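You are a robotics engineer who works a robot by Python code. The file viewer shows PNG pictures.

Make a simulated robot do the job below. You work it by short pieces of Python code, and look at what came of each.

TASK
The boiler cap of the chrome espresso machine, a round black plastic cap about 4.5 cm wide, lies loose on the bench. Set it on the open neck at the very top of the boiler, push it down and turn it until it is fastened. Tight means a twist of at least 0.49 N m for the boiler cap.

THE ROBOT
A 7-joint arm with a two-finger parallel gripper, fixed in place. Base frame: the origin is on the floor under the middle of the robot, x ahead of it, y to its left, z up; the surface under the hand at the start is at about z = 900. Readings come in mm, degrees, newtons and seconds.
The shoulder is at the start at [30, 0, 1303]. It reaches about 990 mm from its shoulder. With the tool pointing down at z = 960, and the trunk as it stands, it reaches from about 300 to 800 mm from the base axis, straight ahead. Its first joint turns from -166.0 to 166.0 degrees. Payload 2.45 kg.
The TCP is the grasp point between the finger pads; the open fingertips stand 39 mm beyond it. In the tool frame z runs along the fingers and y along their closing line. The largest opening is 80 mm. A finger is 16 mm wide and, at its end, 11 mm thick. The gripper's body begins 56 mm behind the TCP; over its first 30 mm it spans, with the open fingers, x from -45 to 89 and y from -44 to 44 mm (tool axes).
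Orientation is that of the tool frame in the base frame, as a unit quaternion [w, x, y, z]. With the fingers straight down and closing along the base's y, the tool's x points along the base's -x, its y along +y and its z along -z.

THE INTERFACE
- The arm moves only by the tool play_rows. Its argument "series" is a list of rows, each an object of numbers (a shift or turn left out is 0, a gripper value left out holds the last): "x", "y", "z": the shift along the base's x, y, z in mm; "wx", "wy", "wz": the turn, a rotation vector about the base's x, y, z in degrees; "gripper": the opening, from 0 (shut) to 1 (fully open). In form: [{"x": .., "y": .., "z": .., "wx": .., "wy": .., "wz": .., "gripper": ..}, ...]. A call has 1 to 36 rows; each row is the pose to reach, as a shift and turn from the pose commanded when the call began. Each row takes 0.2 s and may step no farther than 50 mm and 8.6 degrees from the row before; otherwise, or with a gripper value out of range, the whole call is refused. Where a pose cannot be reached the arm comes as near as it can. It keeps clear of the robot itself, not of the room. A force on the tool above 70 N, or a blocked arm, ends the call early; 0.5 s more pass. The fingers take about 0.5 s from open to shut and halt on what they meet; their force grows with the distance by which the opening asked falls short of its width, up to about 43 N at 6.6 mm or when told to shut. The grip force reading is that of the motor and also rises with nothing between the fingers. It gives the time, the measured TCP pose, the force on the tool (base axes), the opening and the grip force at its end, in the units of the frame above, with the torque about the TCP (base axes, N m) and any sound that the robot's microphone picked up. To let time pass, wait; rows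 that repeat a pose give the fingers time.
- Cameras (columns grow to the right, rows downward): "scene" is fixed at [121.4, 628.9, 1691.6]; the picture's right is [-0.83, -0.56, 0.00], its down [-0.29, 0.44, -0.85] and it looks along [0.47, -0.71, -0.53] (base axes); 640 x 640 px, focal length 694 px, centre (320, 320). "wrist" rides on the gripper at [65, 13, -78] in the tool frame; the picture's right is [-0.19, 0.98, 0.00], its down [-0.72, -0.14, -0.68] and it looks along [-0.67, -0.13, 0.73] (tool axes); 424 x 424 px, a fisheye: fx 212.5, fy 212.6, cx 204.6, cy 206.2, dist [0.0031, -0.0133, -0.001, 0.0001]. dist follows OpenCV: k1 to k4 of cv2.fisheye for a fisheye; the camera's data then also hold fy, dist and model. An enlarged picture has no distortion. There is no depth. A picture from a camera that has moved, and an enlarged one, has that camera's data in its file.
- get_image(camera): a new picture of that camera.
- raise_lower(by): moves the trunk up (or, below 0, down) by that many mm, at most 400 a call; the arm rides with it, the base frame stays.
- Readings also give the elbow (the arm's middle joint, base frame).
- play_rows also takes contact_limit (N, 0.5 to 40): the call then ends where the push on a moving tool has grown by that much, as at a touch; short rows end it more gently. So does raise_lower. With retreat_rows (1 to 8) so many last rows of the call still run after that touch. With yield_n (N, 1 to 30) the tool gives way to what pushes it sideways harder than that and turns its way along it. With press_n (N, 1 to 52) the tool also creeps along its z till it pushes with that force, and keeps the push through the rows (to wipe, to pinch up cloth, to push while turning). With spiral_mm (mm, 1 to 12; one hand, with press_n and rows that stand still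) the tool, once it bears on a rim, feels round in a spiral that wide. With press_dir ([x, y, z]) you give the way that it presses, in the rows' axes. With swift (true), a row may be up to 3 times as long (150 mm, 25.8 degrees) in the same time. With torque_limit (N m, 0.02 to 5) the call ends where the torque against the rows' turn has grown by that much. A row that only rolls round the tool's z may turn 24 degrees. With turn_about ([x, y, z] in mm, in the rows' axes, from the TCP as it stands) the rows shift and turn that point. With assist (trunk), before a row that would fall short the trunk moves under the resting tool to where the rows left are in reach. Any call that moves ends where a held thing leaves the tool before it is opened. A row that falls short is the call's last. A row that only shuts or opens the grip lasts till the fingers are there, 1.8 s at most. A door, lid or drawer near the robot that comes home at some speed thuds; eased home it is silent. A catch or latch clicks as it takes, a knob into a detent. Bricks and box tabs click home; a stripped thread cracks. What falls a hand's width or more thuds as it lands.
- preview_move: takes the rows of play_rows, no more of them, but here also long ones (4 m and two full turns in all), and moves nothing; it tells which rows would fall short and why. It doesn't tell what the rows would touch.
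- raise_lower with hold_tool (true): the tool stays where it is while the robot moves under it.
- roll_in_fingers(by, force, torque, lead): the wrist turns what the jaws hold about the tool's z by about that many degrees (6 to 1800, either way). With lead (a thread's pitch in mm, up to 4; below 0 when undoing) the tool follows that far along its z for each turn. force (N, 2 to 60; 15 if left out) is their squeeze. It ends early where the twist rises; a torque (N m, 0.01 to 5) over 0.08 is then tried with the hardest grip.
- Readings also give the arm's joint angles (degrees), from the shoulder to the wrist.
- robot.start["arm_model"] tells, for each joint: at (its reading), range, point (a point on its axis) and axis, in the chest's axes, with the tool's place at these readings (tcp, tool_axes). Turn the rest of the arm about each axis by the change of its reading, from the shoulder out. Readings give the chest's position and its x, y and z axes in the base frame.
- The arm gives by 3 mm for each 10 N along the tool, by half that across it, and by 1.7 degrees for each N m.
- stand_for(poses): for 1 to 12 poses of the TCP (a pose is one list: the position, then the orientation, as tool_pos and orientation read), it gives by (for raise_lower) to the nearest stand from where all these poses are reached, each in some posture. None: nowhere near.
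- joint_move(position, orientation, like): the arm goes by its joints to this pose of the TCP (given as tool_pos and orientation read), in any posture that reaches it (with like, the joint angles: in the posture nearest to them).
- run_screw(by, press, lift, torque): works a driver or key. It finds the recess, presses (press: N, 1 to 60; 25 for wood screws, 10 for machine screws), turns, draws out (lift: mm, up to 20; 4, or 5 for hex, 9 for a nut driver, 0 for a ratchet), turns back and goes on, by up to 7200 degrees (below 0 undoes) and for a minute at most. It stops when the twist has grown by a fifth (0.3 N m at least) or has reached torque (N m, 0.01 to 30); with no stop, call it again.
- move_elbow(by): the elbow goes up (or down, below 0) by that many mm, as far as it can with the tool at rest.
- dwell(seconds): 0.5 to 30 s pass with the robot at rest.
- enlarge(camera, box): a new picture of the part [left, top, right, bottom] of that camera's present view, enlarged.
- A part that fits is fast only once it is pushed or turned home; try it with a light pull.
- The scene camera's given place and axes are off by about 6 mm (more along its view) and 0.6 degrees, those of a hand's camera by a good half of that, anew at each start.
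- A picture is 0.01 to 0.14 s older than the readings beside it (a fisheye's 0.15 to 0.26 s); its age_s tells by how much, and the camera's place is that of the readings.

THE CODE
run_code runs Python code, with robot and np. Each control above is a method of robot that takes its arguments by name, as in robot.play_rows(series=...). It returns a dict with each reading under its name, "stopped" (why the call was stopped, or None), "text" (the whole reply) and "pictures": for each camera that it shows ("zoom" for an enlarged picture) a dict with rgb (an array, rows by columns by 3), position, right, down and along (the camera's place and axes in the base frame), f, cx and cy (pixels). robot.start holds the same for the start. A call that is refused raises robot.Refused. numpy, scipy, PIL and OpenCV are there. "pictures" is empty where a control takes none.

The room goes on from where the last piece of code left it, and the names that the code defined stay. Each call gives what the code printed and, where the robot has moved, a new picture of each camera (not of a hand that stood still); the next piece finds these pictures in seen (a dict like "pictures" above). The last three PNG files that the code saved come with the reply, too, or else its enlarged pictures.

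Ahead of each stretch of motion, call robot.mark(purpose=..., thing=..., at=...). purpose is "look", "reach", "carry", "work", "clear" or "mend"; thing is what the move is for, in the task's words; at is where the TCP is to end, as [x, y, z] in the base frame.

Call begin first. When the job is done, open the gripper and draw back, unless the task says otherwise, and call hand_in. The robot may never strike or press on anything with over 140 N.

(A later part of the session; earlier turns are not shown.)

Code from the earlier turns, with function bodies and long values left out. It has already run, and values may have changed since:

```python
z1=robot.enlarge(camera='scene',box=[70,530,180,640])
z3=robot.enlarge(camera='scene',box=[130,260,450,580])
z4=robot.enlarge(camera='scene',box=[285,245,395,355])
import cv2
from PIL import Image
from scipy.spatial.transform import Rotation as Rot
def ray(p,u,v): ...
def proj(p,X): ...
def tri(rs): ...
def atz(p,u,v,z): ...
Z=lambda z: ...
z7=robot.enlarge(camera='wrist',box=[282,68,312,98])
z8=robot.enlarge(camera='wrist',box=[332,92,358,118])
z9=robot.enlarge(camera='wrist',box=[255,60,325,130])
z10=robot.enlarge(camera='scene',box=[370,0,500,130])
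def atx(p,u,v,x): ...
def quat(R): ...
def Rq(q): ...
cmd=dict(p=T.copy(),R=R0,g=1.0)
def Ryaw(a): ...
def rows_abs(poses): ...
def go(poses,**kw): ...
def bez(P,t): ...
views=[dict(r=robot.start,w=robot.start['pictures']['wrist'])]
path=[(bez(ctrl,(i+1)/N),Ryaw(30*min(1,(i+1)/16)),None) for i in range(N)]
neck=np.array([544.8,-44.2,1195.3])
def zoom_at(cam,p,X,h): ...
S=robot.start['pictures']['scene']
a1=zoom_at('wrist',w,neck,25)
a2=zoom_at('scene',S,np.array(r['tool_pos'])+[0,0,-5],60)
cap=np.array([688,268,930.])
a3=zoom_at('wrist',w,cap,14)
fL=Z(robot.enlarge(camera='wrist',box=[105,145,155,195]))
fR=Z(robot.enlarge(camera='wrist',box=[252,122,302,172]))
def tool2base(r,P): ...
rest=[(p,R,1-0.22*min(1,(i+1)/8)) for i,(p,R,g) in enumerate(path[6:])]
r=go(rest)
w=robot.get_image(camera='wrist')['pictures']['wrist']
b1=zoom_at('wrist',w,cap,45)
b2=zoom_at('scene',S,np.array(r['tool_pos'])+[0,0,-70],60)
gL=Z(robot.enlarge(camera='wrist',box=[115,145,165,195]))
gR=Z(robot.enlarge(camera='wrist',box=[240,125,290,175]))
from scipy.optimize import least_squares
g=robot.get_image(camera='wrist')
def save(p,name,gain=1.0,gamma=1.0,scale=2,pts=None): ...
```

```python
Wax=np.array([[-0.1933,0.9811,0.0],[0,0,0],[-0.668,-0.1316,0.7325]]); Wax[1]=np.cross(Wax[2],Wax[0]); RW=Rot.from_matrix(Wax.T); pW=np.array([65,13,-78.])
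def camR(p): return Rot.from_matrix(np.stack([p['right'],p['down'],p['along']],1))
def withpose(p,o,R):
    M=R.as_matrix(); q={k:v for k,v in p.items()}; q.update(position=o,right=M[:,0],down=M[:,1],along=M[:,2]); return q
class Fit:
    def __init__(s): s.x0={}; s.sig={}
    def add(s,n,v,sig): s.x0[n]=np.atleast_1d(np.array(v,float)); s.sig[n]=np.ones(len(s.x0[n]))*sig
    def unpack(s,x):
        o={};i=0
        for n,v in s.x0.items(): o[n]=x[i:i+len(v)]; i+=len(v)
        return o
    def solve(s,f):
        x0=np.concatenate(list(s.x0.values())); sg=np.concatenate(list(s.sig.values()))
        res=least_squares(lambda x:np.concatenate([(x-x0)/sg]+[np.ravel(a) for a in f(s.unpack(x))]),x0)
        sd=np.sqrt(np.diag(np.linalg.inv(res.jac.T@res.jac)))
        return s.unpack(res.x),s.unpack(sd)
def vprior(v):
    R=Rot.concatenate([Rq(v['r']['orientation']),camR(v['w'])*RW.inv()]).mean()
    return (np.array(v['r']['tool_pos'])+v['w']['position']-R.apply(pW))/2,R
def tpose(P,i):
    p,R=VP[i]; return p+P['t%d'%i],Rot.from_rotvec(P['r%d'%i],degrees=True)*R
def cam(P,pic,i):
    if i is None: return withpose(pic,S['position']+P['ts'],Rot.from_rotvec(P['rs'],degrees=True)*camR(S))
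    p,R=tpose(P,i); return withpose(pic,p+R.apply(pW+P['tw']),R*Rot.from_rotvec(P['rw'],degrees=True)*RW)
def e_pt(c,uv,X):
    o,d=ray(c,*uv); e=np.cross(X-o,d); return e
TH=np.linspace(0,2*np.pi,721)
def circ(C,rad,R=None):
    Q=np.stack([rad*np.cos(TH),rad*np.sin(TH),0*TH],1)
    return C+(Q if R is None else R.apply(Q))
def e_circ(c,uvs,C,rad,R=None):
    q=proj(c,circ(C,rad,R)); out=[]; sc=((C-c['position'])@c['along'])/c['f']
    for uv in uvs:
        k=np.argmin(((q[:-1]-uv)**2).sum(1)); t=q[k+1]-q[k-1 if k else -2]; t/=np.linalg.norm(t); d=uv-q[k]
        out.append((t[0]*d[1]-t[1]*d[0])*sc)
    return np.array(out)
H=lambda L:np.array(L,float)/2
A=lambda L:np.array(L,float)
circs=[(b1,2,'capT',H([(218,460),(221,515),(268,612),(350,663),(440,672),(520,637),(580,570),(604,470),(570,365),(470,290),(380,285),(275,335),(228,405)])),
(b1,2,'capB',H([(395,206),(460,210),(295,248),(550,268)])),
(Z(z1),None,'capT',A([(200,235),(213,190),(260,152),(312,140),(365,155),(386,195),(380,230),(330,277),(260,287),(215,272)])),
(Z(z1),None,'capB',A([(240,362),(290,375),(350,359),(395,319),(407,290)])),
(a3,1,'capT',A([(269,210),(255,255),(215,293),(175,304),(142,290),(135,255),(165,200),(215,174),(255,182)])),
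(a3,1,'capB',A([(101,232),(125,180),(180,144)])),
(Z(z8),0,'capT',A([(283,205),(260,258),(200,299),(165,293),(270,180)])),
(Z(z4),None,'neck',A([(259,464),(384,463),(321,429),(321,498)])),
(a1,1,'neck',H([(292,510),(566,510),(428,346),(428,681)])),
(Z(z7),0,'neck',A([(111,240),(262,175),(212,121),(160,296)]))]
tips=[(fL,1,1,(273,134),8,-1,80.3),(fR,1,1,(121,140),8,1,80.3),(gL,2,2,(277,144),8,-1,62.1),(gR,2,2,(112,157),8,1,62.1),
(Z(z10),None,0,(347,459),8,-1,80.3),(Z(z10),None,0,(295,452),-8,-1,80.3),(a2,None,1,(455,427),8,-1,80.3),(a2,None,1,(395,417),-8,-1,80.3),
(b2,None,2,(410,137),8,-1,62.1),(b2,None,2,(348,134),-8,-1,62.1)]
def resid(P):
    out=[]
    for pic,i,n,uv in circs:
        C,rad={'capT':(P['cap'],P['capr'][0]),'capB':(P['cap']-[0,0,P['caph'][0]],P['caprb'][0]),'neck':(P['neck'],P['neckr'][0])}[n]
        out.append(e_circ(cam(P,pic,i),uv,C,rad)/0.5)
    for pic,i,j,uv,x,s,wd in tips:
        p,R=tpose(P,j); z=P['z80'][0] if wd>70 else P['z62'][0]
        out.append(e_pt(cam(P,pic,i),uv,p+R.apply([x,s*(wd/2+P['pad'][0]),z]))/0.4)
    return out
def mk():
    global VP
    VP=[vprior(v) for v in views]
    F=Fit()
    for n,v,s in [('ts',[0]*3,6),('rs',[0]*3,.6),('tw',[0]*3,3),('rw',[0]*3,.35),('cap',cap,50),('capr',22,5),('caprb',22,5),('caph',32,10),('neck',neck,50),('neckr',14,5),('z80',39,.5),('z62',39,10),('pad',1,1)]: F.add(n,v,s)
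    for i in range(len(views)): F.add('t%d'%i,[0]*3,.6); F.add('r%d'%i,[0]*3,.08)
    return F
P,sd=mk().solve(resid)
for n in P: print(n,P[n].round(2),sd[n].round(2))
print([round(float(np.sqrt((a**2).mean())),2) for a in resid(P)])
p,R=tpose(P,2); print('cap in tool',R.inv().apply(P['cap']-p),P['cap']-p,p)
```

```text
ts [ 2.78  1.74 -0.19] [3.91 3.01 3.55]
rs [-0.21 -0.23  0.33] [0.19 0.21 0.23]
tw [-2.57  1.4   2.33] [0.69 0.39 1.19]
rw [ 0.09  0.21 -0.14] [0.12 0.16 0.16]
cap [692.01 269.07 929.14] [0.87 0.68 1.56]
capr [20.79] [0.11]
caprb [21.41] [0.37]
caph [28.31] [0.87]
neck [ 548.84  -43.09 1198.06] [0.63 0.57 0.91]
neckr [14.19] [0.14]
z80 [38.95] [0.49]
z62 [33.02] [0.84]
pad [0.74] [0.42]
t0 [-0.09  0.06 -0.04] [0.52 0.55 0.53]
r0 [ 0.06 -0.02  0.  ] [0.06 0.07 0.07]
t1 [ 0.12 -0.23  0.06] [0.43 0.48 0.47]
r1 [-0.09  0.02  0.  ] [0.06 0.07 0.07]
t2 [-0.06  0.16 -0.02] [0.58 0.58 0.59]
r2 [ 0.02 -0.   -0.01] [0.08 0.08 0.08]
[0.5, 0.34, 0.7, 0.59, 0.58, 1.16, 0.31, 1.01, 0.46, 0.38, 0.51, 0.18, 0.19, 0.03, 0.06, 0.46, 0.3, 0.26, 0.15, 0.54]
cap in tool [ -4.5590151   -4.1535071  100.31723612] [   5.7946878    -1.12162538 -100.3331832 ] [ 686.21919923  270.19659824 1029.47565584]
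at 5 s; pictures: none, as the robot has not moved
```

```python
c=cam(P,b1,2)
for uv in H([(380,285),(470,290),(560,355),(604,460),(595,540),(220,430),(221,515),(280,332)]):
    d=atz(c,*uv,P['cap'][2])-P['cap']; print(round(np.degrees(np.arctan2(d[1],d[0]))),round(np.hypot(*d[:2]),1),end='; ')
robot.mark(purpose='reach',thing='boiler cap',at=[692,269,935])
ctrl=[cmd['p'],[692,268,1000],[692,268,975],[692,268,955]]
r=go([(bez(ctrl,t),Ryaw(30),0.78-0.08*t) for t in (0.25,0.55,0.82,1.0)])
w=robot.get_image(camera='wrist')['pictures']['wrist']
c1=zoom_at('wrist',w,P['cap'],80)
c2=zoom_at('scene',S,P['cap'],53)
views.append(dict(r=r,w=w,cap=c1,sc=c2))
save(c1,'c1.png',1.3,0.6); save(c2,'c2.png',1.3,0.6,scale=1)
```

```text
-154 20.9; -178 21.2; 151 21.0; 119 20.9; 95 20.8; -90 21.0; -65 20.8; -123 20.8; clock: 7.6
tool_pos: [693.0, 269.8, 954.4]
orientation: [-0.002, -0.258, 0.966, 0.0]
wrist_force: [0.1, 0.3, -0.3]
torque: [0.0, 0.0, 0.02]
gripper_width: 56.8
grasp_force: 0.0
joint angles: [-18.5, 75.5, 8.3, 54.3, -10.3, 50.9, -2.8]
elbow: [408.2, 134.8, 1365.4]
joints allow a turn about the tool's z of: [200.0, -190.0]
trunk travel left (down, up): [-332.0, 208.0]
chest position: [1.0, 0.5, 1302.7]
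chest axes: [[1.0, -0.0001, -0.0005], [0.0001, 1.0, 0.0], [0.0005, 0.0, 1.0]]
at 8 s; pictures: scene, wrist, c1.png, c2.png
```

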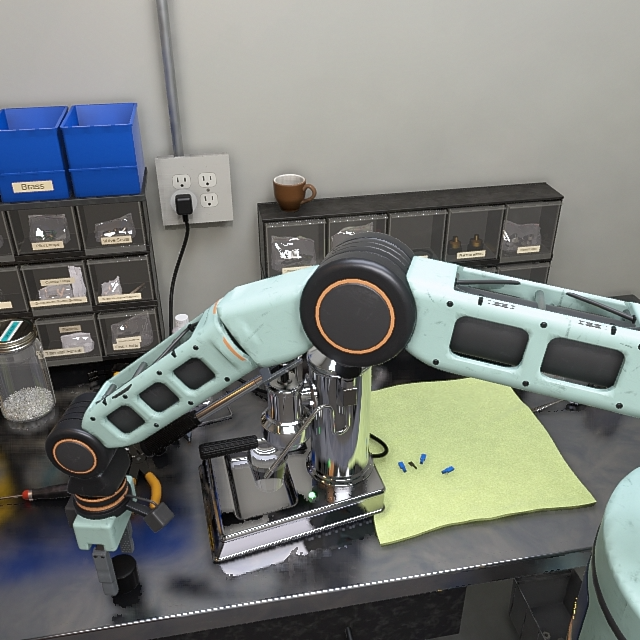

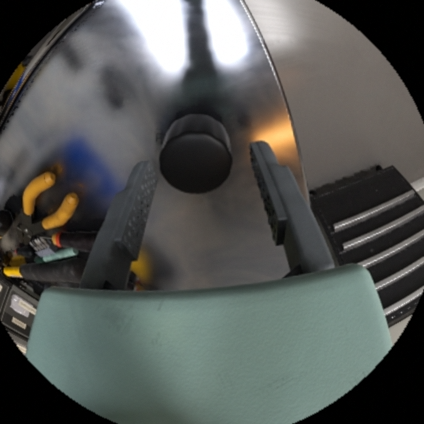

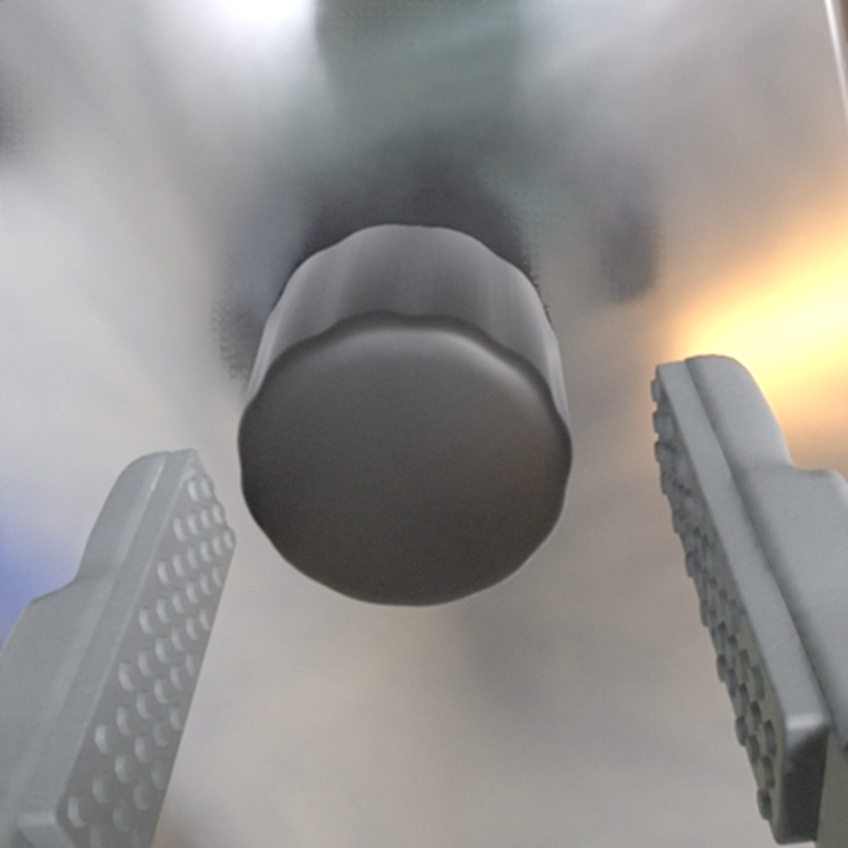

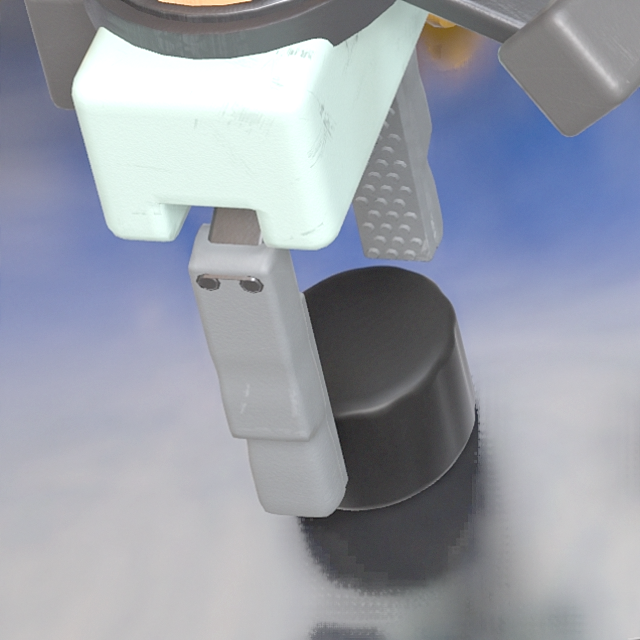

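```python
circs+= [(c1,3,'capT',H([(238,445),(244,497),(290,563),(350,598),(430,605),(503,582),(555,522),(572,455),(535,372),(460,320),(372,313),(285,350),(247,402)])),
(c1,3,'capB',H([(390,224),(450,229),(305,262),(520,272)]))]
tips+=[(c1,3,3,(195/2,448/2),8,-1,56.8),(c1,3,3,(656/2,365/2),8,1,56.8),(c2,None,3,(433,261),8,-1,56.8),(c2,None,3,(364,258),-8,-1,56.8)]
def resid(P):
    out=[]
    for pic,i,n,uv in circs:
        C,rad={'capT':(P['cap'],P['capr'][0]),'capB':(P['cap']-[0,0,P['caph'][0]],P['caprb'][0]),'neck':(P['neck'],P['neckr'][0])}[n]
        out.append(e_circ(cam(P,pic,i),uv,C,rad)/0.5)
    for pic,i,j,uv,x,s,wd in tips:
        p,R=tpose(P,j); z=P['z80'][0] if wd>70 else P['z62'][0] if wd>60 else P['z57'][0]
        out.append(e_pt(cam(P,pic,i),uv,p+R.apply([x,s*(wd/2+P['pad'][0]),z]))/0.4)
    return out
F=mk(); F.add('z57',31,10); P,sd=F.solve(resid)
for n in P: print(n,P[n].round(2),sd[n].round(2))
print([round(float(np.sqrt((a**2).mean())),2) for a in resid(P)])
p,R=tpose(P,3); print('cap in tool',R.inv().apply(P['cap']-p),P['cap']-p,p)
```

```text
ts [ 0.64 -0.47 -0.23] [3.71 2.92 3.29]
rs [-0.15 -0.31  0.49] [0.17 0.2  0.22]
tw [-3.01  1.59  3.01] [0.61 0.33 1.1 ]
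rw [ 0.2   0.21 -0.04] [0.1  0.14 0.15]
cap [693.36 268.23 927.58] [0.65 0.47 1.21]
capr [20.87] [0.1]
caprb [21.49] [0.33]
caph [28.21] [0.82]
neck [ 549.37  -43.66 1197.92] [0.57 0.5  0.88]
neckr [14.17] [0.14]
z80 [38.93] [0.49]
z62 [33.09] [0.82]
pad [0.59] [0.36]
t0 [-0.07  0.26 -0.03] [0.51 0.54 0.52]
r0 [ 0.08 -0.03 -0.01] [0.06 0.07 0.07]
t1 [ 0.16 -0.48  0.21] [0.43 0.47 0.47]
r1 [-0.08  0.01  0.01] [0.06 0.07 0.07]
t2 [ 0.55 -0.51 -0.28] [0.44 0.42 0.5 ]
r2 [-0.02 -0.01 -0.  ] [0.08 0.08 0.08]
t3 [-0.64  0.73  0.11] [0.46 0.45 0.53]
r3 [ 0.01  0.02 -0.02] [0.08 0.08 0.08]
z57 [31.29] [0.83]
[0.5, 0.34, 0.78, 0.59, 0.7, 1.12, 0.44, 1.01, 0.44, 0.34, 0.49, 0.27, 0.6, 0.4, 0.31, 0.17, 0.07, 0.43, 0.24, 0.31, 0.28, 0.31, 0.25, 0.29, 0.78, 0.73]
cap in tool [ 0.83823914 -2.87604188 27.40106871] [  0.59485936  -2.91631242 -27.40317669] [692.7682325  271.14601645 954.98584126]
at 8 s; pictures: none, as the robot has not moved
```

```python
robot.mark(purpose='reach',thing='boiler cap',at=[693,268,935])
gp=np.array([692.6,265.3,935.])
r=go([([692.3,266.3,947],Ryaw(36),None),([692.6,265.3,939],Ryaw(42),None),(gp,Ryaw(45),None),(gp,Ryaw(45),0.0)])
w=robot.get_image(camera='wrist')['pictures']['wrist']
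d1=zoom_at('wrist',w,P['cap'],80)
d2=zoom_at('scene',S,P['cap'],53)
views.append(dict(r=r,w=w,cap=d1,sc=d2))
save(d1,'d1.png',1.3,0.6); save(d2,'d2.png',1.3,0.6,scale=1)
```

```text
clock: 10.7
tool_pos: [691.8, 263.3, 935.8]
orientation: [0.0, -0.385, 0.923, 0.002]
wrist_force: [0.0, 0.1, -0.6]
torque: [-0.01, 0.0, 0.01]
gripper_width: 42.6
grasp_force: 42.9
joint angles: [-16.8, 77.5, 11.1, 53.9, -14.0, 49.7, -16.8]
elbow: [414.6, 125.1, 1355.9]
joints allow a turn about the tool's z of: [210.0, -170.0]
trunk travel left (down, up): [-332.0, 208.0]
chest position: [0.7, 0.5, 1302.7]
chest axes: [[1.0, 0.0003, -0.0004], [-0.0003, 1.0, -0.0001], [0.0004, 0.0001, 1.0]]
at 11 s; pictures: scene, wrist, d1.png, d2.png
```

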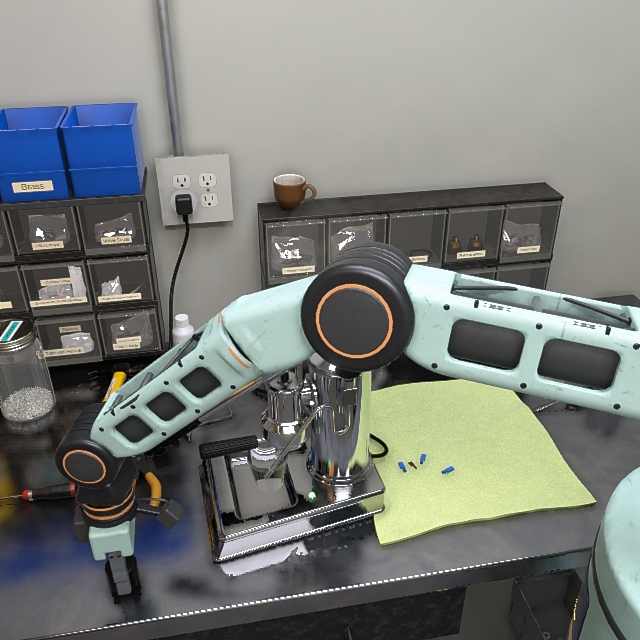

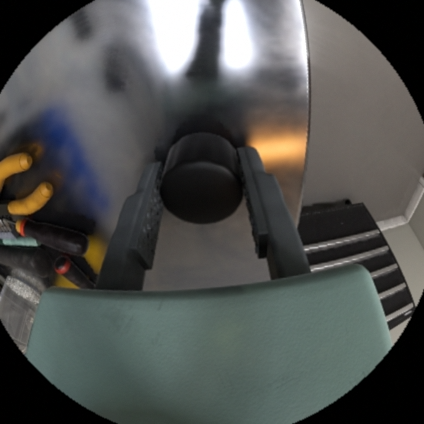

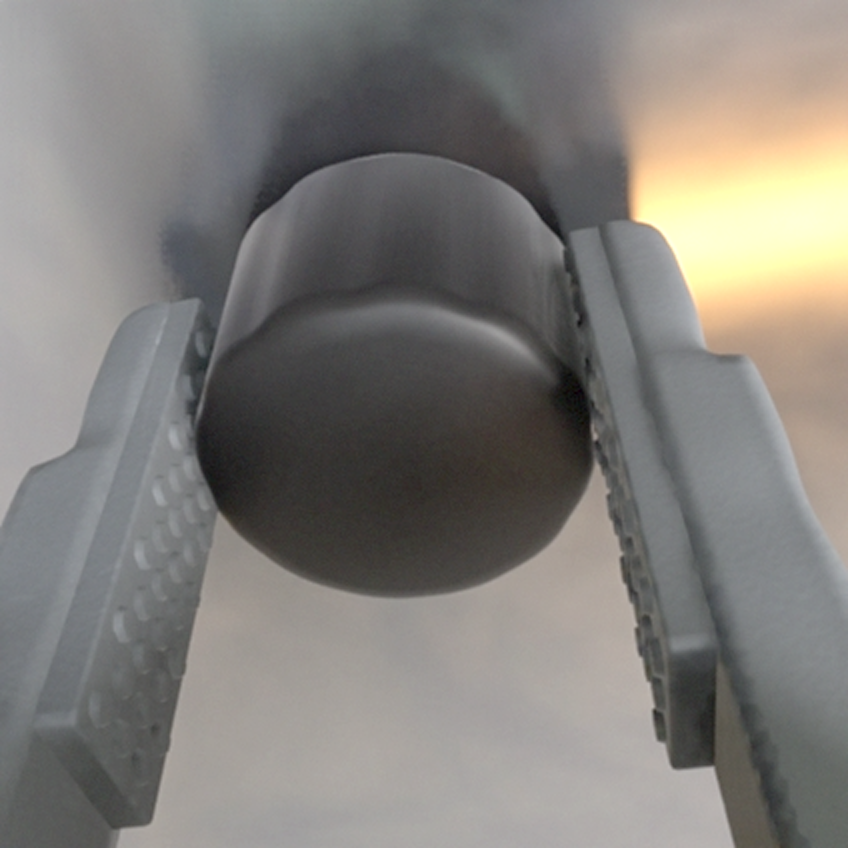

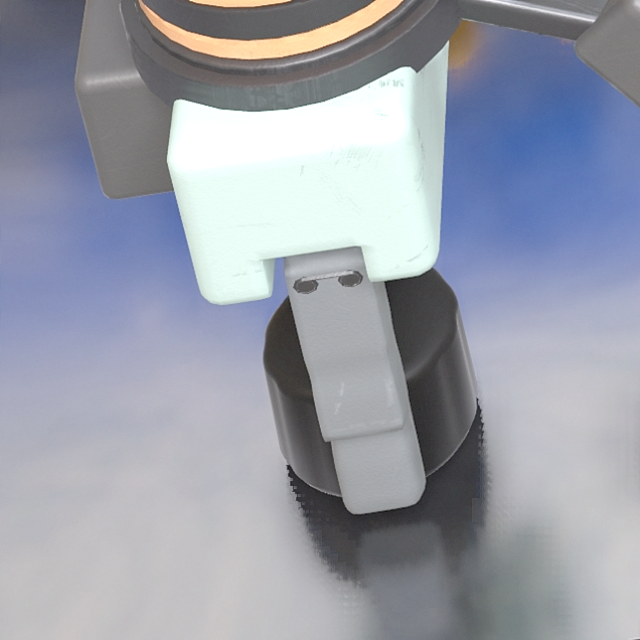

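```python
held=[(d1,4,'T',H([(196,437),(215,505),(270,558),(330,586),(400,597),(480,585),(550,540),(590,475),(560,365),(490,313),(390,288),(300,303),(225,355)])),
(d1,4,'B',H([(400,152),(330,166),(490,174),(255,217),(550,228)])),
(d2,None,'B',A([(290,468),(315,489),(338,495),(430,472),(462,445),(478,410)])),
(d2,None,'T',A([(263,360),(272,322),(440,275),(456,300)]))]
def resid2(P):
    out=resid(P)
    for pic,i,n,uv in held:
        j=HJ.get(id(pic),i)
        p,R=tpose(P,j); Rc=R*Rot.from_rotvec([*P['hr'],0],degrees=True); C=p+R.apply(P['hc'])
        if n=='B': out.append(e_circ(cam(P,pic,i),uv,C+Rc.apply([0,0,P['caph'][0]]),P['caprb'][0],Rc)/0.5)
        else: out.append(e_circ(cam(P,pic,i),uv,C,P['capr'][0],Rc)/0.5)
    for pic,i,j,uv,x,s,wd in tips2:
        p,R=tpose(P,j); out.append(e_pt(cam(P,pic,i),uv,p+R.apply([x,s*(wd/2+P['pad2'][0]),P['z43'][0]]))/0.4)
    return out
HJ={id(d2):4}
tips2=[(d1,4,4,(201/2,297/2),8,-1,42.6),(d1,4,4,(568/2,231/2),8,1,42.6)]
def mk2():
    F=mk(); F.add('z57',31.3,.7); F.add('z43',26.6,.9); F.add('pad2',.6,1); F.add('hc',[0,0,8],10); F.add('hr',[0,0],.5); return F
P,sd=mk2().solve(resid2)
for n in P: print(n,P[n].round(2),sd[n].round(2))
print([round(float(np.sqrt((a**2).mean())),2) for a in resid2(P)])
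print(tpose(P,4)[0],VP[4][0])
```

```text
ts [ 0.69 -0.46 -0.52] [3.7  2.9  3.26]
rs [-0.16 -0.34  0.48] [0.17 0.19 0.22]
tw [-2.95  1.58  3.06] [0.55 0.3  0.94]
rw [ 0.21  0.19 -0.04] [0.1  0.13 0.15]
cap [693.58 268.16 927.64] [0.61 0.43 1.04]
capr [20.87] [0.09]
caprb [21.65] [0.26]
caph [27.86] [0.66]
neck [ 549.47  -43.69 1197.9 ] [0.54 0.49 0.82]
neckr [14.17] [0.14]
z80 [38.95] [0.43]
z62 [33.08] [0.63]
pad [0.59] [0.34]
t0 [-0.09  0.28 -0.03] [0.51 0.54 0.52]
r0 [ 0.09 -0.03 -0.01] [0.06 0.07 0.07]
t1 [ 0.18 -0.47  0.22] [0.43 0.47 0.47]
r1 [-0.08  0.01  0.01] [0.06 0.07 0.07]
t2 [ 0.68 -0.55 -0.17] [0.4  0.39 0.49]
r2 [-0.03 -0.01  0.  ] [0.08 0.08 0.08]
t3 [-0.48  0.7   0.23] [0.42 0.41 0.5 ]
r3 [ 0.01  0.02 -0.02] [0.08 0.08 0.08]
t4 [-0.3   0.04 -0.24] [0.47 0.48 0.54]
r4 [-0.  0.  0.] [0.08 0.08 0.08]
z57 [31.28] [0.51]
z43 [26.58] [0.6]
pad2 [0.01] [0.33]
hc [-3.85 -0.3   5.66] [0.52 0.3  1.01]
hr [-0.38  0.14] [0.44 0.39]
[0.53, 0.38, 0.8, 0.57, 0.69, 1.09, 0.44, 1.02, 0.45, 0.35, 0.53, 0.26, 0.55, 0.42, 0.26, 0.18, 0.06, 0.44, 0.24, 0.31, 0.3, 0.28, 0.2, 0.22, 0.77, 0.71, 0.44, 0.35, 0.36, 0.42, 0.33, 0.13]
[691.51191393 264.25722319 935.35559567] [691.81583429 264.21870565 935.59723305]
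at 11 s; pictures: none, as the robot has not moved
```

```python
hc=np.array([-3.85,-0.2,34.5]); neck=P['neck'].copy()
YAW=155
def tcp_for(capbottom,yaw): return np.array(capbottom)-Ryaw(yaw).apply(hc)
goal=tcp_for(neck+[0,0,45],YAW)
ctrl=[cmd['p'],[688,275,1200],[580,40,1370],goal]
N=22
ts=[(lambda s:0.6*s+0.4*(3*s*s-2*s**3))((i+1)/N) for i in range(N)]
ys=[45+(YAW-45)*np.clip((i+1-5)/16,0,1) for i in range(N)]
path=[(bez(ctrl,t),Ryaw(y),None) for t,y in zip(ts,ys)]
piv=tri([ray(Z(z3),307,186),ray(Z(z9),299,263)])[0]+[4,0,2]; print(piv)
obs=np.array([piv+(np.array([736,162,1037])-piv)*s for s in np.linspace(0,1,30)]+[[507,0,1170],[596,-84,1182],neck-[0,0,14]])
def boxd(Q,lo,hi): return np.linalg.norm(np.maximum(0,np.maximum(np.array(lo)-Q,Q-np.array(hi))),axis=1).min()
prev=cmd['p']
for p,R,g in path:
    Q=R.inv().apply(obs-p)
    print(p.round(0),round(np.linalg.norm(p-prev)),round(min(boxd(Q,[-45,-50,-250],[95,50,-56]),boxd(Q,[-26,-40,-56],[20,40,35]))-16)); prev=p
print(robot.preview_move(series=rows_abs(path+[(tcp_for(neck-[0,0,20],YAW),Ryaw(YAW),None)]))['text'])
```

```text
[ 600.9490132    15.4809378  1165.53476745]
[692. 266. 958.] 23 38
[691. 264. 985.] 26 39
[ 688.  261. 1013.] 29 40
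[ 685.  255. 1043.] 31 42
[ 680.  247. 1074.] 32 44
[ 674.  236. 1105.] 33 44
[ 667.  223. 1136.] 34 51
[ 660.  206. 1165.] 35 61
[ 651.  188. 1193.] 34 71
[ 641.  167. 1218.] 34 81
[ 631.  146. 1240.] 33 86
[ 621.  123. 1260.] 31 86
[ 611.  100. 1275.] 30 81
[ 601.   77. 1288.] 28 80
[ 592.   56. 1296.] 25 82
[ 583.   35. 1301.] 23 77
[ 576.   16. 1303.] 20 71
[ 569.   -0. 1302.] 18 67
[ 564.  -15. 1298.] 16 63
[ 559.  -27. 1292.] 14 57
[ 555.  -37. 1285.] 13 50
[ 553.  -45. 1277.] 11 42
every row is in reach
at 11 s; pictures: scene, wrist
```

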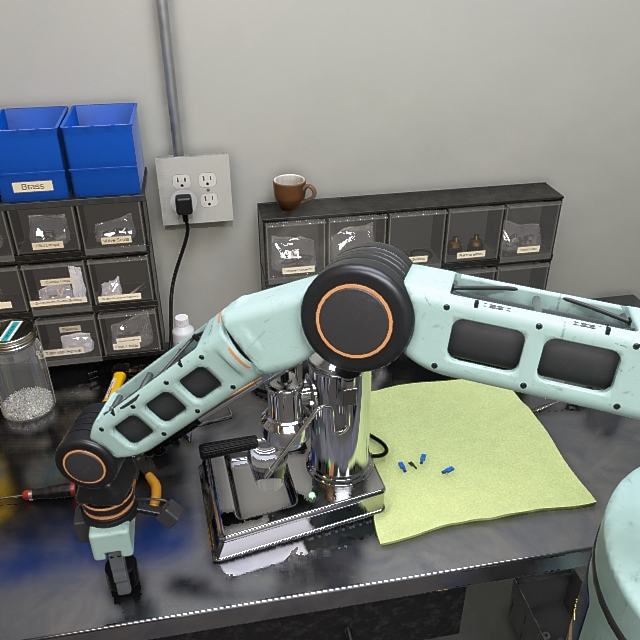

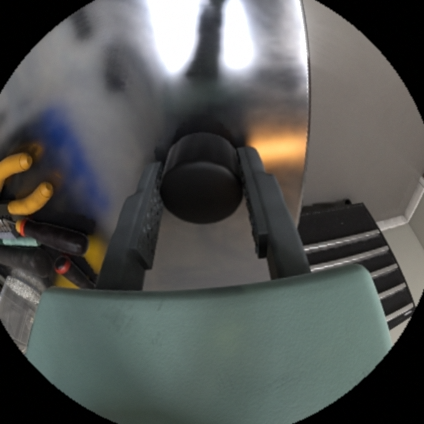

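```python
robot.mark(purpose='carry',thing='boiler cap',at=[float(a) for a in tcp_for(neck-[0,0,10],YAW).round()])
r=go(path)
w=robot.get_image(camera='wrist')['pictures']['wrist']
e1=zoom_at('wrist',w,neck+[0,0,35],70)
e2=zoom_at('scene',S,neck+[0,0,30],53)
e3=zoom_at('wrist',w,neck,30)
views.append(dict(r=r,w=w,cap=e1,sc=e2))
save(e1,'e1.png',1.1,0.8); save(e2,'e2.png',1.2,0.7,scale=1.5); save(e3,'e3.png',1.0,1.0)
```

```text
clock: 15.6
tool_pos: [553.0, -44.1, 1276.4]
orientation: [0.002, 0.976, -0.218, -0.001]
wrist_force: [0.8, -0.4, -0.5]
torque: [0.0, 0.0, -0.01]
gripper_width: 42.6
grasp_force: 42.9
joint angles: [36.4, 28.3, 41.8, 101.7, -21.9, 58.5, -141.2]
elbow: [222.9, -105.3, 1648.4]
joints allow a turn about the tool's z of: [360.0, -60.0]
trunk travel left (down, up): [-332.0, 208.0]
chest position: [0.6, 0.3, 1302.8]
chest axes: [[1.0, -0.0001, -0.0003], [0.0001, 1.0, 0.0001], [0.0003, -0.0001, 1.0]]
at 16 s; pictures: scene, wrist, e1.png, e2.png, e3.png
```

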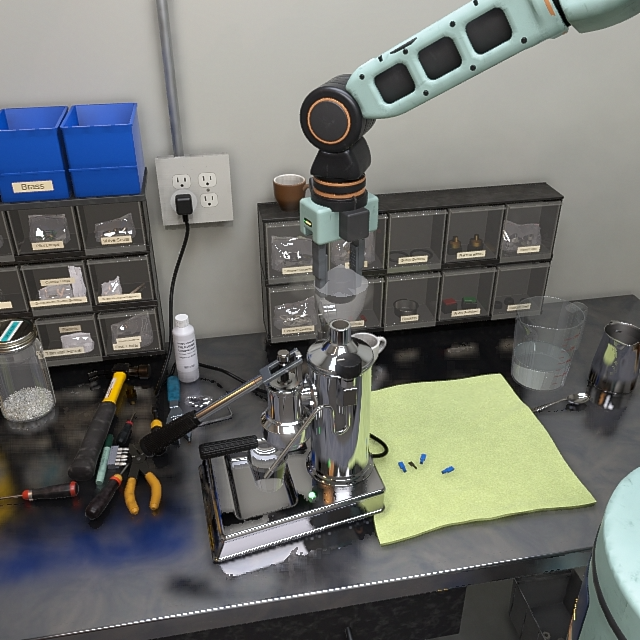

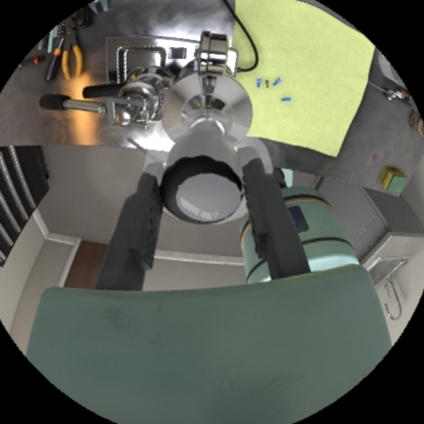

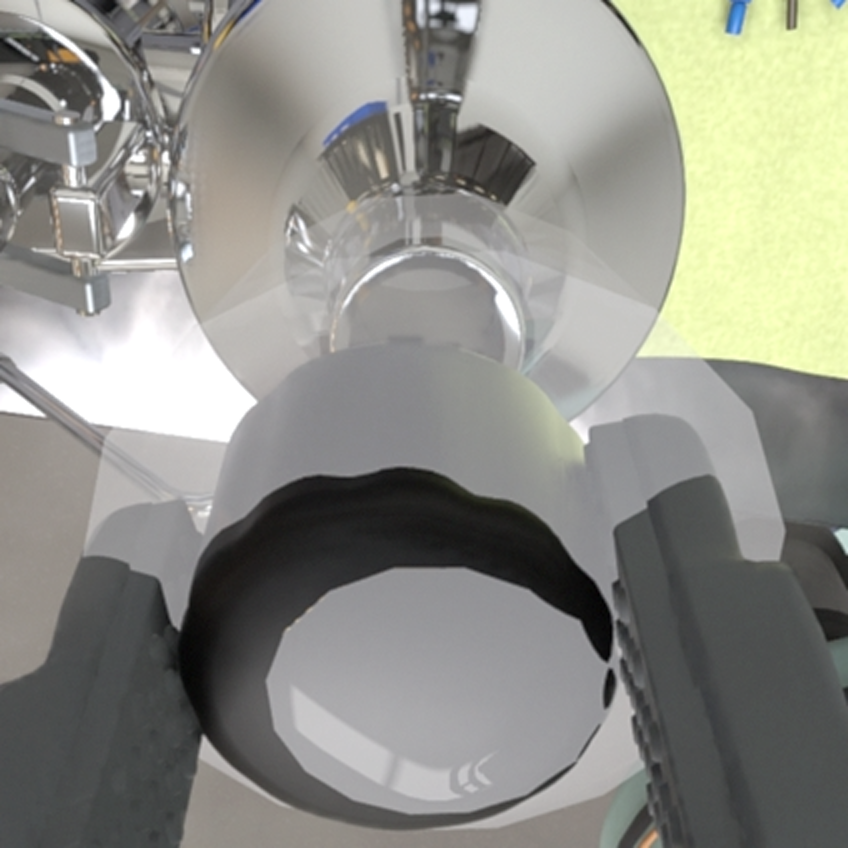

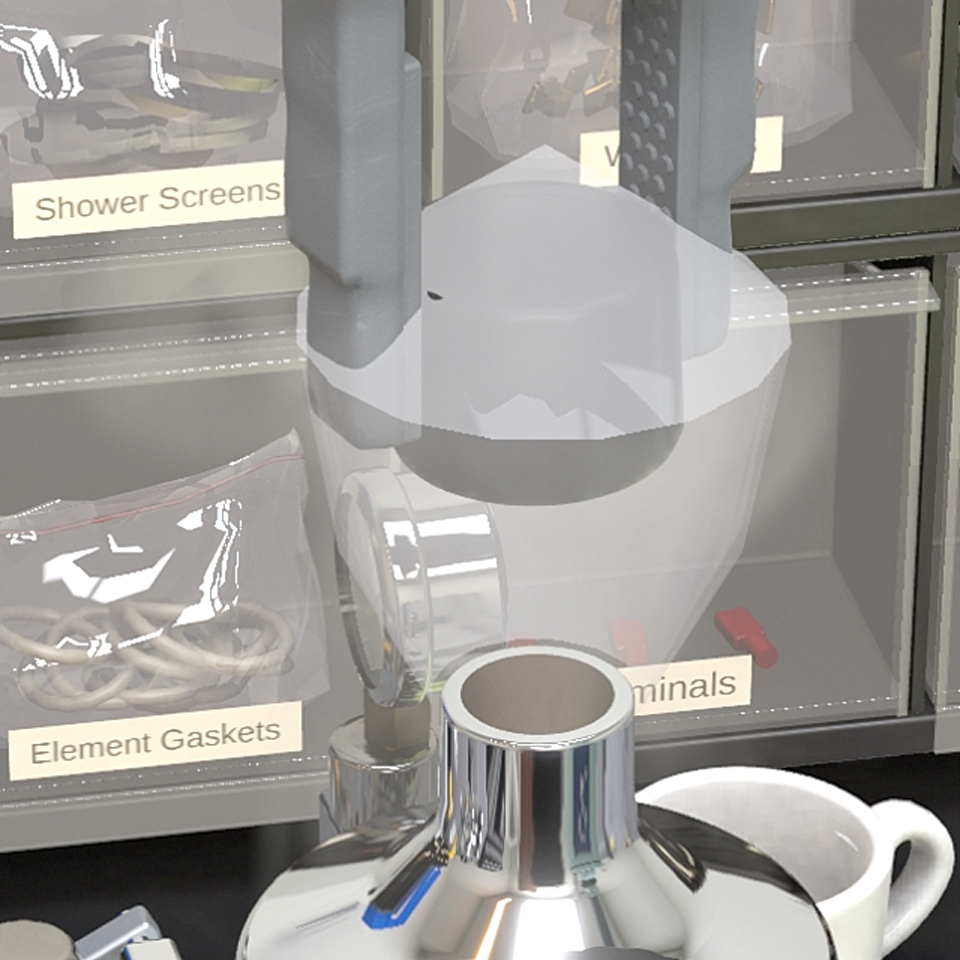

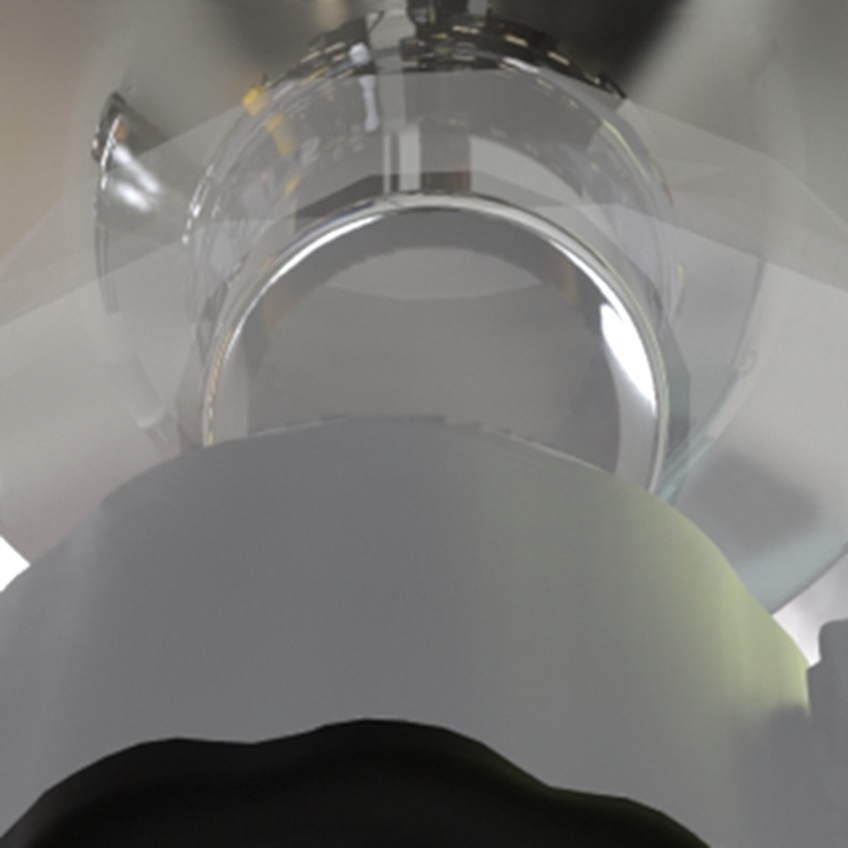

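```python
G=lambda L:np.array(L,float)/1.5
circs+=[(e3,5,'neck',H([(203,425),(215,350),(270,260),(350,207),(430,193),(520,210),(600,265),(650,340),(668,420),(660,478)])),
(e2,None,'neck',G([(441,696),(634,695),(537,641),(537,749)]))]
held+=[(e3,5,'B',H([(375,417),(190,452),(120,487),(600,467),(690,520),(780,620)])),
(e2,None,'B',G([(400,460),(440,488),(490,502),(540,506),(600,498),(650,475),(684,425)])),
(e1,5,'T',H([(178,655),(205,738),(270,795),(340,822),(410,829),(500,813),(575,765),(615,690)]))]
HJ[id(e2)]=5
P,sd=mk2().solve(resid2)
for n in P: print(n,P[n].round(2),sd[n].round(2))
print([round(float(np.sqrt((a**2).mean())),2) for a in resid2(P)])
p,R=tpose(P,5); Rc=R*Rot.from_rotvec([*P['hr'],0],degrees=True); cb=p+R.apply(P['hc'])+Rc.apply([0,0,P['caph'][0]])
print(p,cmd['p'],'cap bottom',cb,'neck-cb',P['neck']-cb,Rc.apply([0,0,1]))
```

```text
ts [2.84 0.07 0.8 ] [3.58 2.71 2.83]
rs [-0.13 -0.23  0.36] [0.15 0.18 0.21]
tw [-2.7   1.67  2.67] [0.47 0.26 0.74]
rw [ 0.27  0.18 -0.05] [0.09 0.12 0.14]
cap [693.59 267.8  927.42] [0.51 0.4  0.87]
capr [20.9] [0.08]
caprb [21.82] [0.22]
caph [27.48] [0.54]
neck [ 549.28  -44.21 1197.83] [0.36 0.37 0.68]
neckr [14.22] [0.12]
z80 [38.96] [0.42]
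z62 [33.07] [0.63]
pad [0.73] [0.27]
t0 [-0.17  0.01 -0.02] [0.49 0.52 0.52]
r0 [ 0.11 -0.04 -0.  ] [0.06 0.07 0.07]
t1 [ 0.12 -0.61  0.29] [0.41 0.44 0.44]
r1 [-0.07  0.01  0.01] [0.06 0.07 0.07]
t2 [ 0.61 -0.74 -0.23] [0.4  0.37 0.49]
r2 [-0.03 -0.01 -0.  ] [0.08 0.08 0.08]
t3 [-0.52  0.43  0.03] [0.41 0.39 0.5 ]
r3 [ 0.    0.02 -0.02] [0.08 0.08 0.08]
t4 [-0.49  0.01 -0.37] [0.47 0.45 0.53]
r4 [-0.  0.  0.] [0.08 0.08 0.08]
t5 [0.42 0.89 0.3 ] [0.44 0.44 0.52]
r5 [ 0.04 -0.03 -0.  ] [0.08 0.08 0.08]
z57 [31.3] [0.5]
z43 [26.57] [0.6]
pad2 [0.09] [0.31]
hc [-3.65 -0.19  5.12] [0.34 0.24 0.71]
hr [-0.52  0.09] [0.41 0.37]
[0.58, 0.38, 0.83, 0.64, 0.73, 1.0, 0.51, 1.09, 0.46, 0.35, 0.56, 0.24, 0.52, 0.99, 0.47, 0.47, 0.27, 0.29, 0.05, 0.49, 0.29, 0.28, 0.28, 0.28, 0.24, 0.07, 0.81, 0.77, 0.49, 0.25, 0.32, 0.44, 0.13, 0.71, 0.19, 0.23, 0.09]
[ 553.44959659  -43.1207015  1276.86889301] [ 552.87485574  -45.494207   1277.40214712] cap bottom [ 550.08227221  -41.72499106 1244.2730959 ] neck-cb [ -0.80681035  -2.48195721 -46.43837922] [-0.00488315 -0.01129909 -0.99992424]
at 16 s; pictures: none, as the robot has not moved
```

```python
p0=cmd['p'].copy(); d=np.array([-0.6,-1.6,-42.])
r=go([(p0+d*[min(1,2*t),min(1,2*t),t],Ryaw(YAW),None) for t in (0.3,0.6,0.85,1.0)])
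w=robot.get_image(camera='wrist')['pictures']['wrist']
f1=zoom_at('wrist',w,neck+[0,0,-10],85)
f2=zoom_at('scene',S,neck+[0,0,10],53)
views.append(dict(r=r,w=w,cap=f1,sc=f2))
save(f1,'f1.png',1.1,0.8); save(f2,'f2.png',1.2,0.8,scale=1.5)
print(cmd['p'],vprior(views[-1])[0])
```

```text
clock: 17.0
tool_pos: [554.6, -47.2, 1236.1]
orientation: [0.002, 0.976, -0.216, 0.0]
wrist_force: [-0.3, -1.3, -1.1]
torque: [0.06, -0.03, 0.01]
gripper_width: 42.6
grasp_force: 42.7
joint angles: [35.2, 31.5, 39.8, 104.0, -24.7, 53.6, -139.6]
elbow: [239.0, -116.0, 1632.7]
joints allow a turn about the tool's z of: [360.0, -60.0]
trunk travel left (down, up): [-332.0, 208.0]
chest position: [0.6, 0.4, 1302.8]
chest axes: [[1.0, 0.0001, -0.0003], [-0.0001, 1.0, 0.0], [0.0003, 0.0, 1.0]]
[ 552.27485574  -47.094207   1235.40214712] [ 554.45101156  -47.180718   1235.03383314]
at 17 s; pictures: scene, wrist, f1.png, f2.png
```

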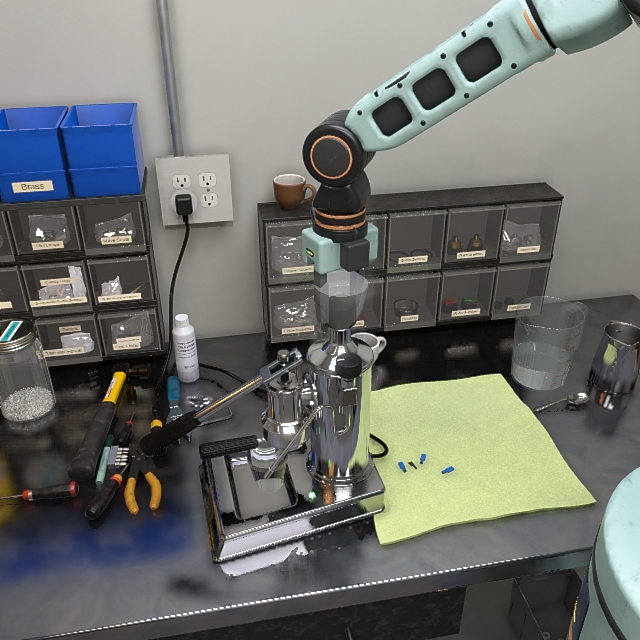

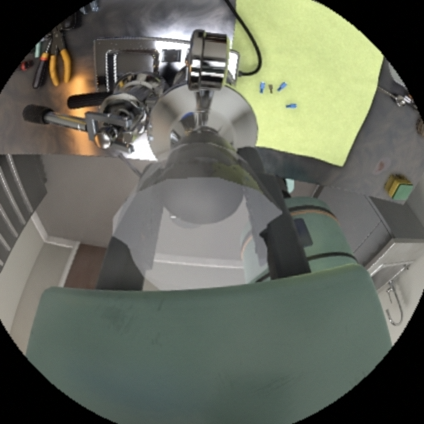

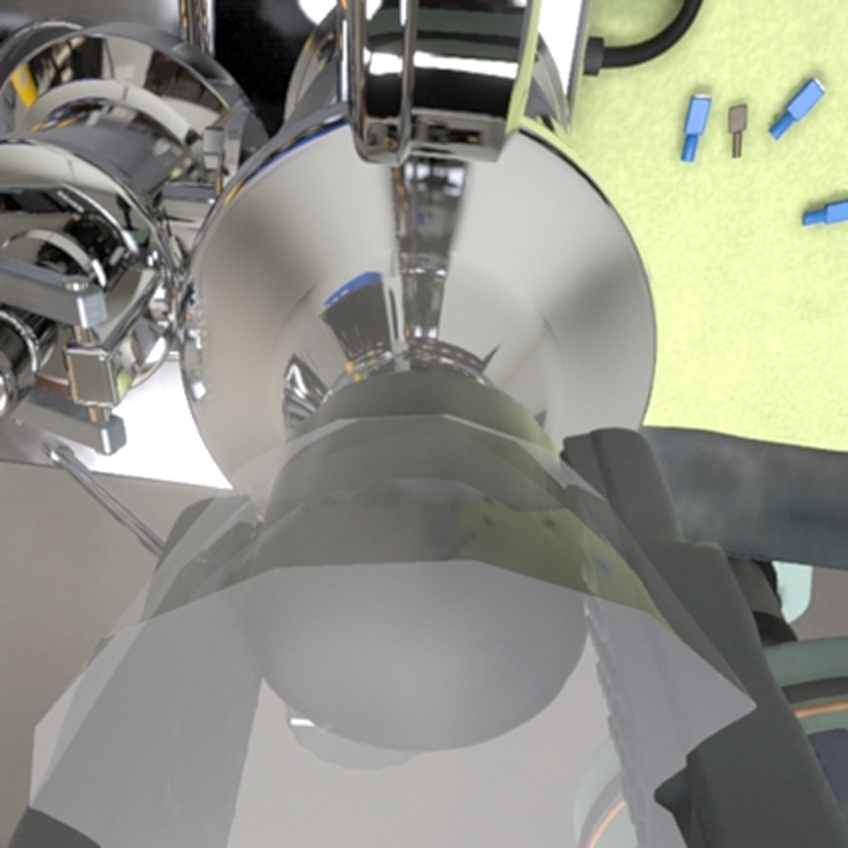

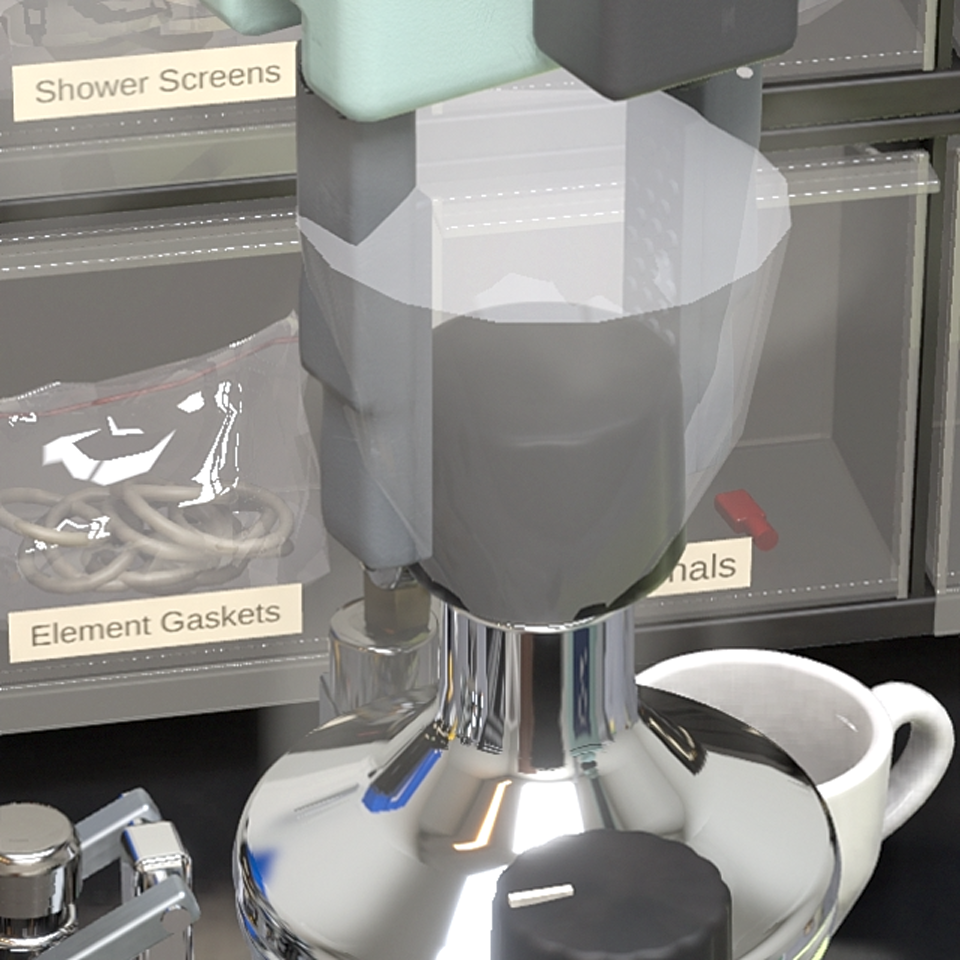

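```python
held+=[(f2,None,'B',G([(414,578),(445,605),(490,621),(545,627),(610,615),(660,588),(686,545)]))]; HJ[id(f2)]=6
boil=[(e1,5,H([(685,200),(670,105),(640,45),(668,295),(632,362),(575,418),(205,335),(245,390),(185,290)])),
(f1,6,H([(655,340),(645,265),(610,195),(560,148),(643,425),(200,435),(228,485),(186,385)])),
(a1,1,H([(55,370),(62,490),(110,655),(215,780),(830,400),(815,250)]))]
def resid3(P):
    out=resid2(P)
    for pic,i,uv in boil: out.append(e_circ(cam(P,pic,i),uv,P['neck']-[0,0,P['bh'][0]],P['br'][0])/0.5)
    return out
def mk3():
    F=mk2(); F.add('bh',45,10); F.add('br',45,5); return F
def report(i):
    p,R=tpose(P,i); Rc=R*Rot.from_rotvec([*P['hr'],0],degrees=True); cb=p+R.apply(P['hc'])+Rc.apply([0,0,P['caph'][0]])
    print(p.round(2),cmd['p'].round(2),'cap bottom',cb.round(2),'neck-cb',(P['neck']-cb).round(2),Rc.apply([0,0,1]).round(4))
P,sd=mk3().solve(resid3)
for n in ('neck','bh','br','hc','hr','caph','tw'): print(n,P[n].round(2),sd[n].round(2))
print([round(float(np.sqrt((a**2).mean())),2) for a in resid3(P)]); report(6)
```

```text
neck [ 549.21  -44.1  1197.68] [0.33 0.33 0.65]
bh [46.84] [1.14]
br [45.41] [0.27]
hc [-3.82 -0.19  5.4 ] [0.31 0.23 0.66]
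hr [-0.62  0.14] [0.4  0.37]
caph [27.82] [0.5]
tw [-2.77  1.73  2.74] [0.44 0.24 0.7 ]
[0.56, 0.36, 0.8, 0.53, 0.76, 1.09, 0.54, 1.15, 0.55, 0.35, 0.54, 0.24, 0.35, 1.03, 0.45, 0.43, 0.31, 0.23, 0.06, 0.49, 0.29, 0.36, 0.29, 0.3, 0.27, 0.14, 0.79, 0.78, 0.46, 0.33, 0.34, 0.5, 0.12, 0.7, 0.25, 0.74, 0.26, 0.11, 0.96, 0.7, 1.37]
[ 554.18  -47.52 1234.96] [ 552.27  -47.09 1235.4 ] cap bottom [ 550.68  -46.15 1201.74] neck-cb [-1.47  2.05 -4.06] [-0.0039 -0.0141 -0.9999]
at 17 s; pictures: none, as the robot has not moved
```

```python
p0=cmd['p'].copy()
seq=[(p0+[-0.7,0.9,-1.5],Ryaw(YAW),None),(p0+[-1.3,1.7,-3],Ryaw(YAW),None)]+[(p0+[-1.3,1.7,-z],Ryaw(YAW),None) for z in np.arange(4.5,24,1.5)]
r=go(seq,contact_limit=6)
w=robot.get_image(camera='wrist')['pictures']['wrist']
g1=zoom_at('wrist',w,neck+[0,0,-10],85)
g2=zoom_at('scene',S,neck+[0,0,10],53)
views.append(dict(r=r,w=w,cap=g1,sc=g2))
save(g1,'g1.png',1.1,0.8); save(g2,'g2.png',1.2,0.8,scale=1.5)
print(vprior(views[-1])[0])
```

```text
clock: 18.5
tool_pos: [551.2, -44.7, 1234.1]
orientation: [0.001, 0.977, -0.213, -0.001]
wrist_force: [0.1, 0.3, -0.6]
torque: [-0.01, 0.0, 0.03]
gripper_width: 42.6
grasp_force: 43.1
joint angles: [35.1, 31.3, 39.8, 104.5, -24.8, 53.2, -139.4]
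elbow: [238.5, -117.1, 1632.0]
joints allow a turn about the tool's z of: [360.0, -60.0]
trunk travel left (down, up): [-332.0, 208.0]
chest position: [0.5, 0.4, 1302.8]
chest axes: [[1.0, 0.0002, -0.0003], [-0.0002, 1.0, 0.0], [0.0003, 0.0, 1.0]]
stopped in row 5: the force on the tool changed by as much as was asked; the commanded pose now lies on the row's line, as far along as the tool got
[ 552.05153112  -44.47869463 1233.77840432]
at 19 s; pictures: scene, wrist, g1.png, g2.png
```

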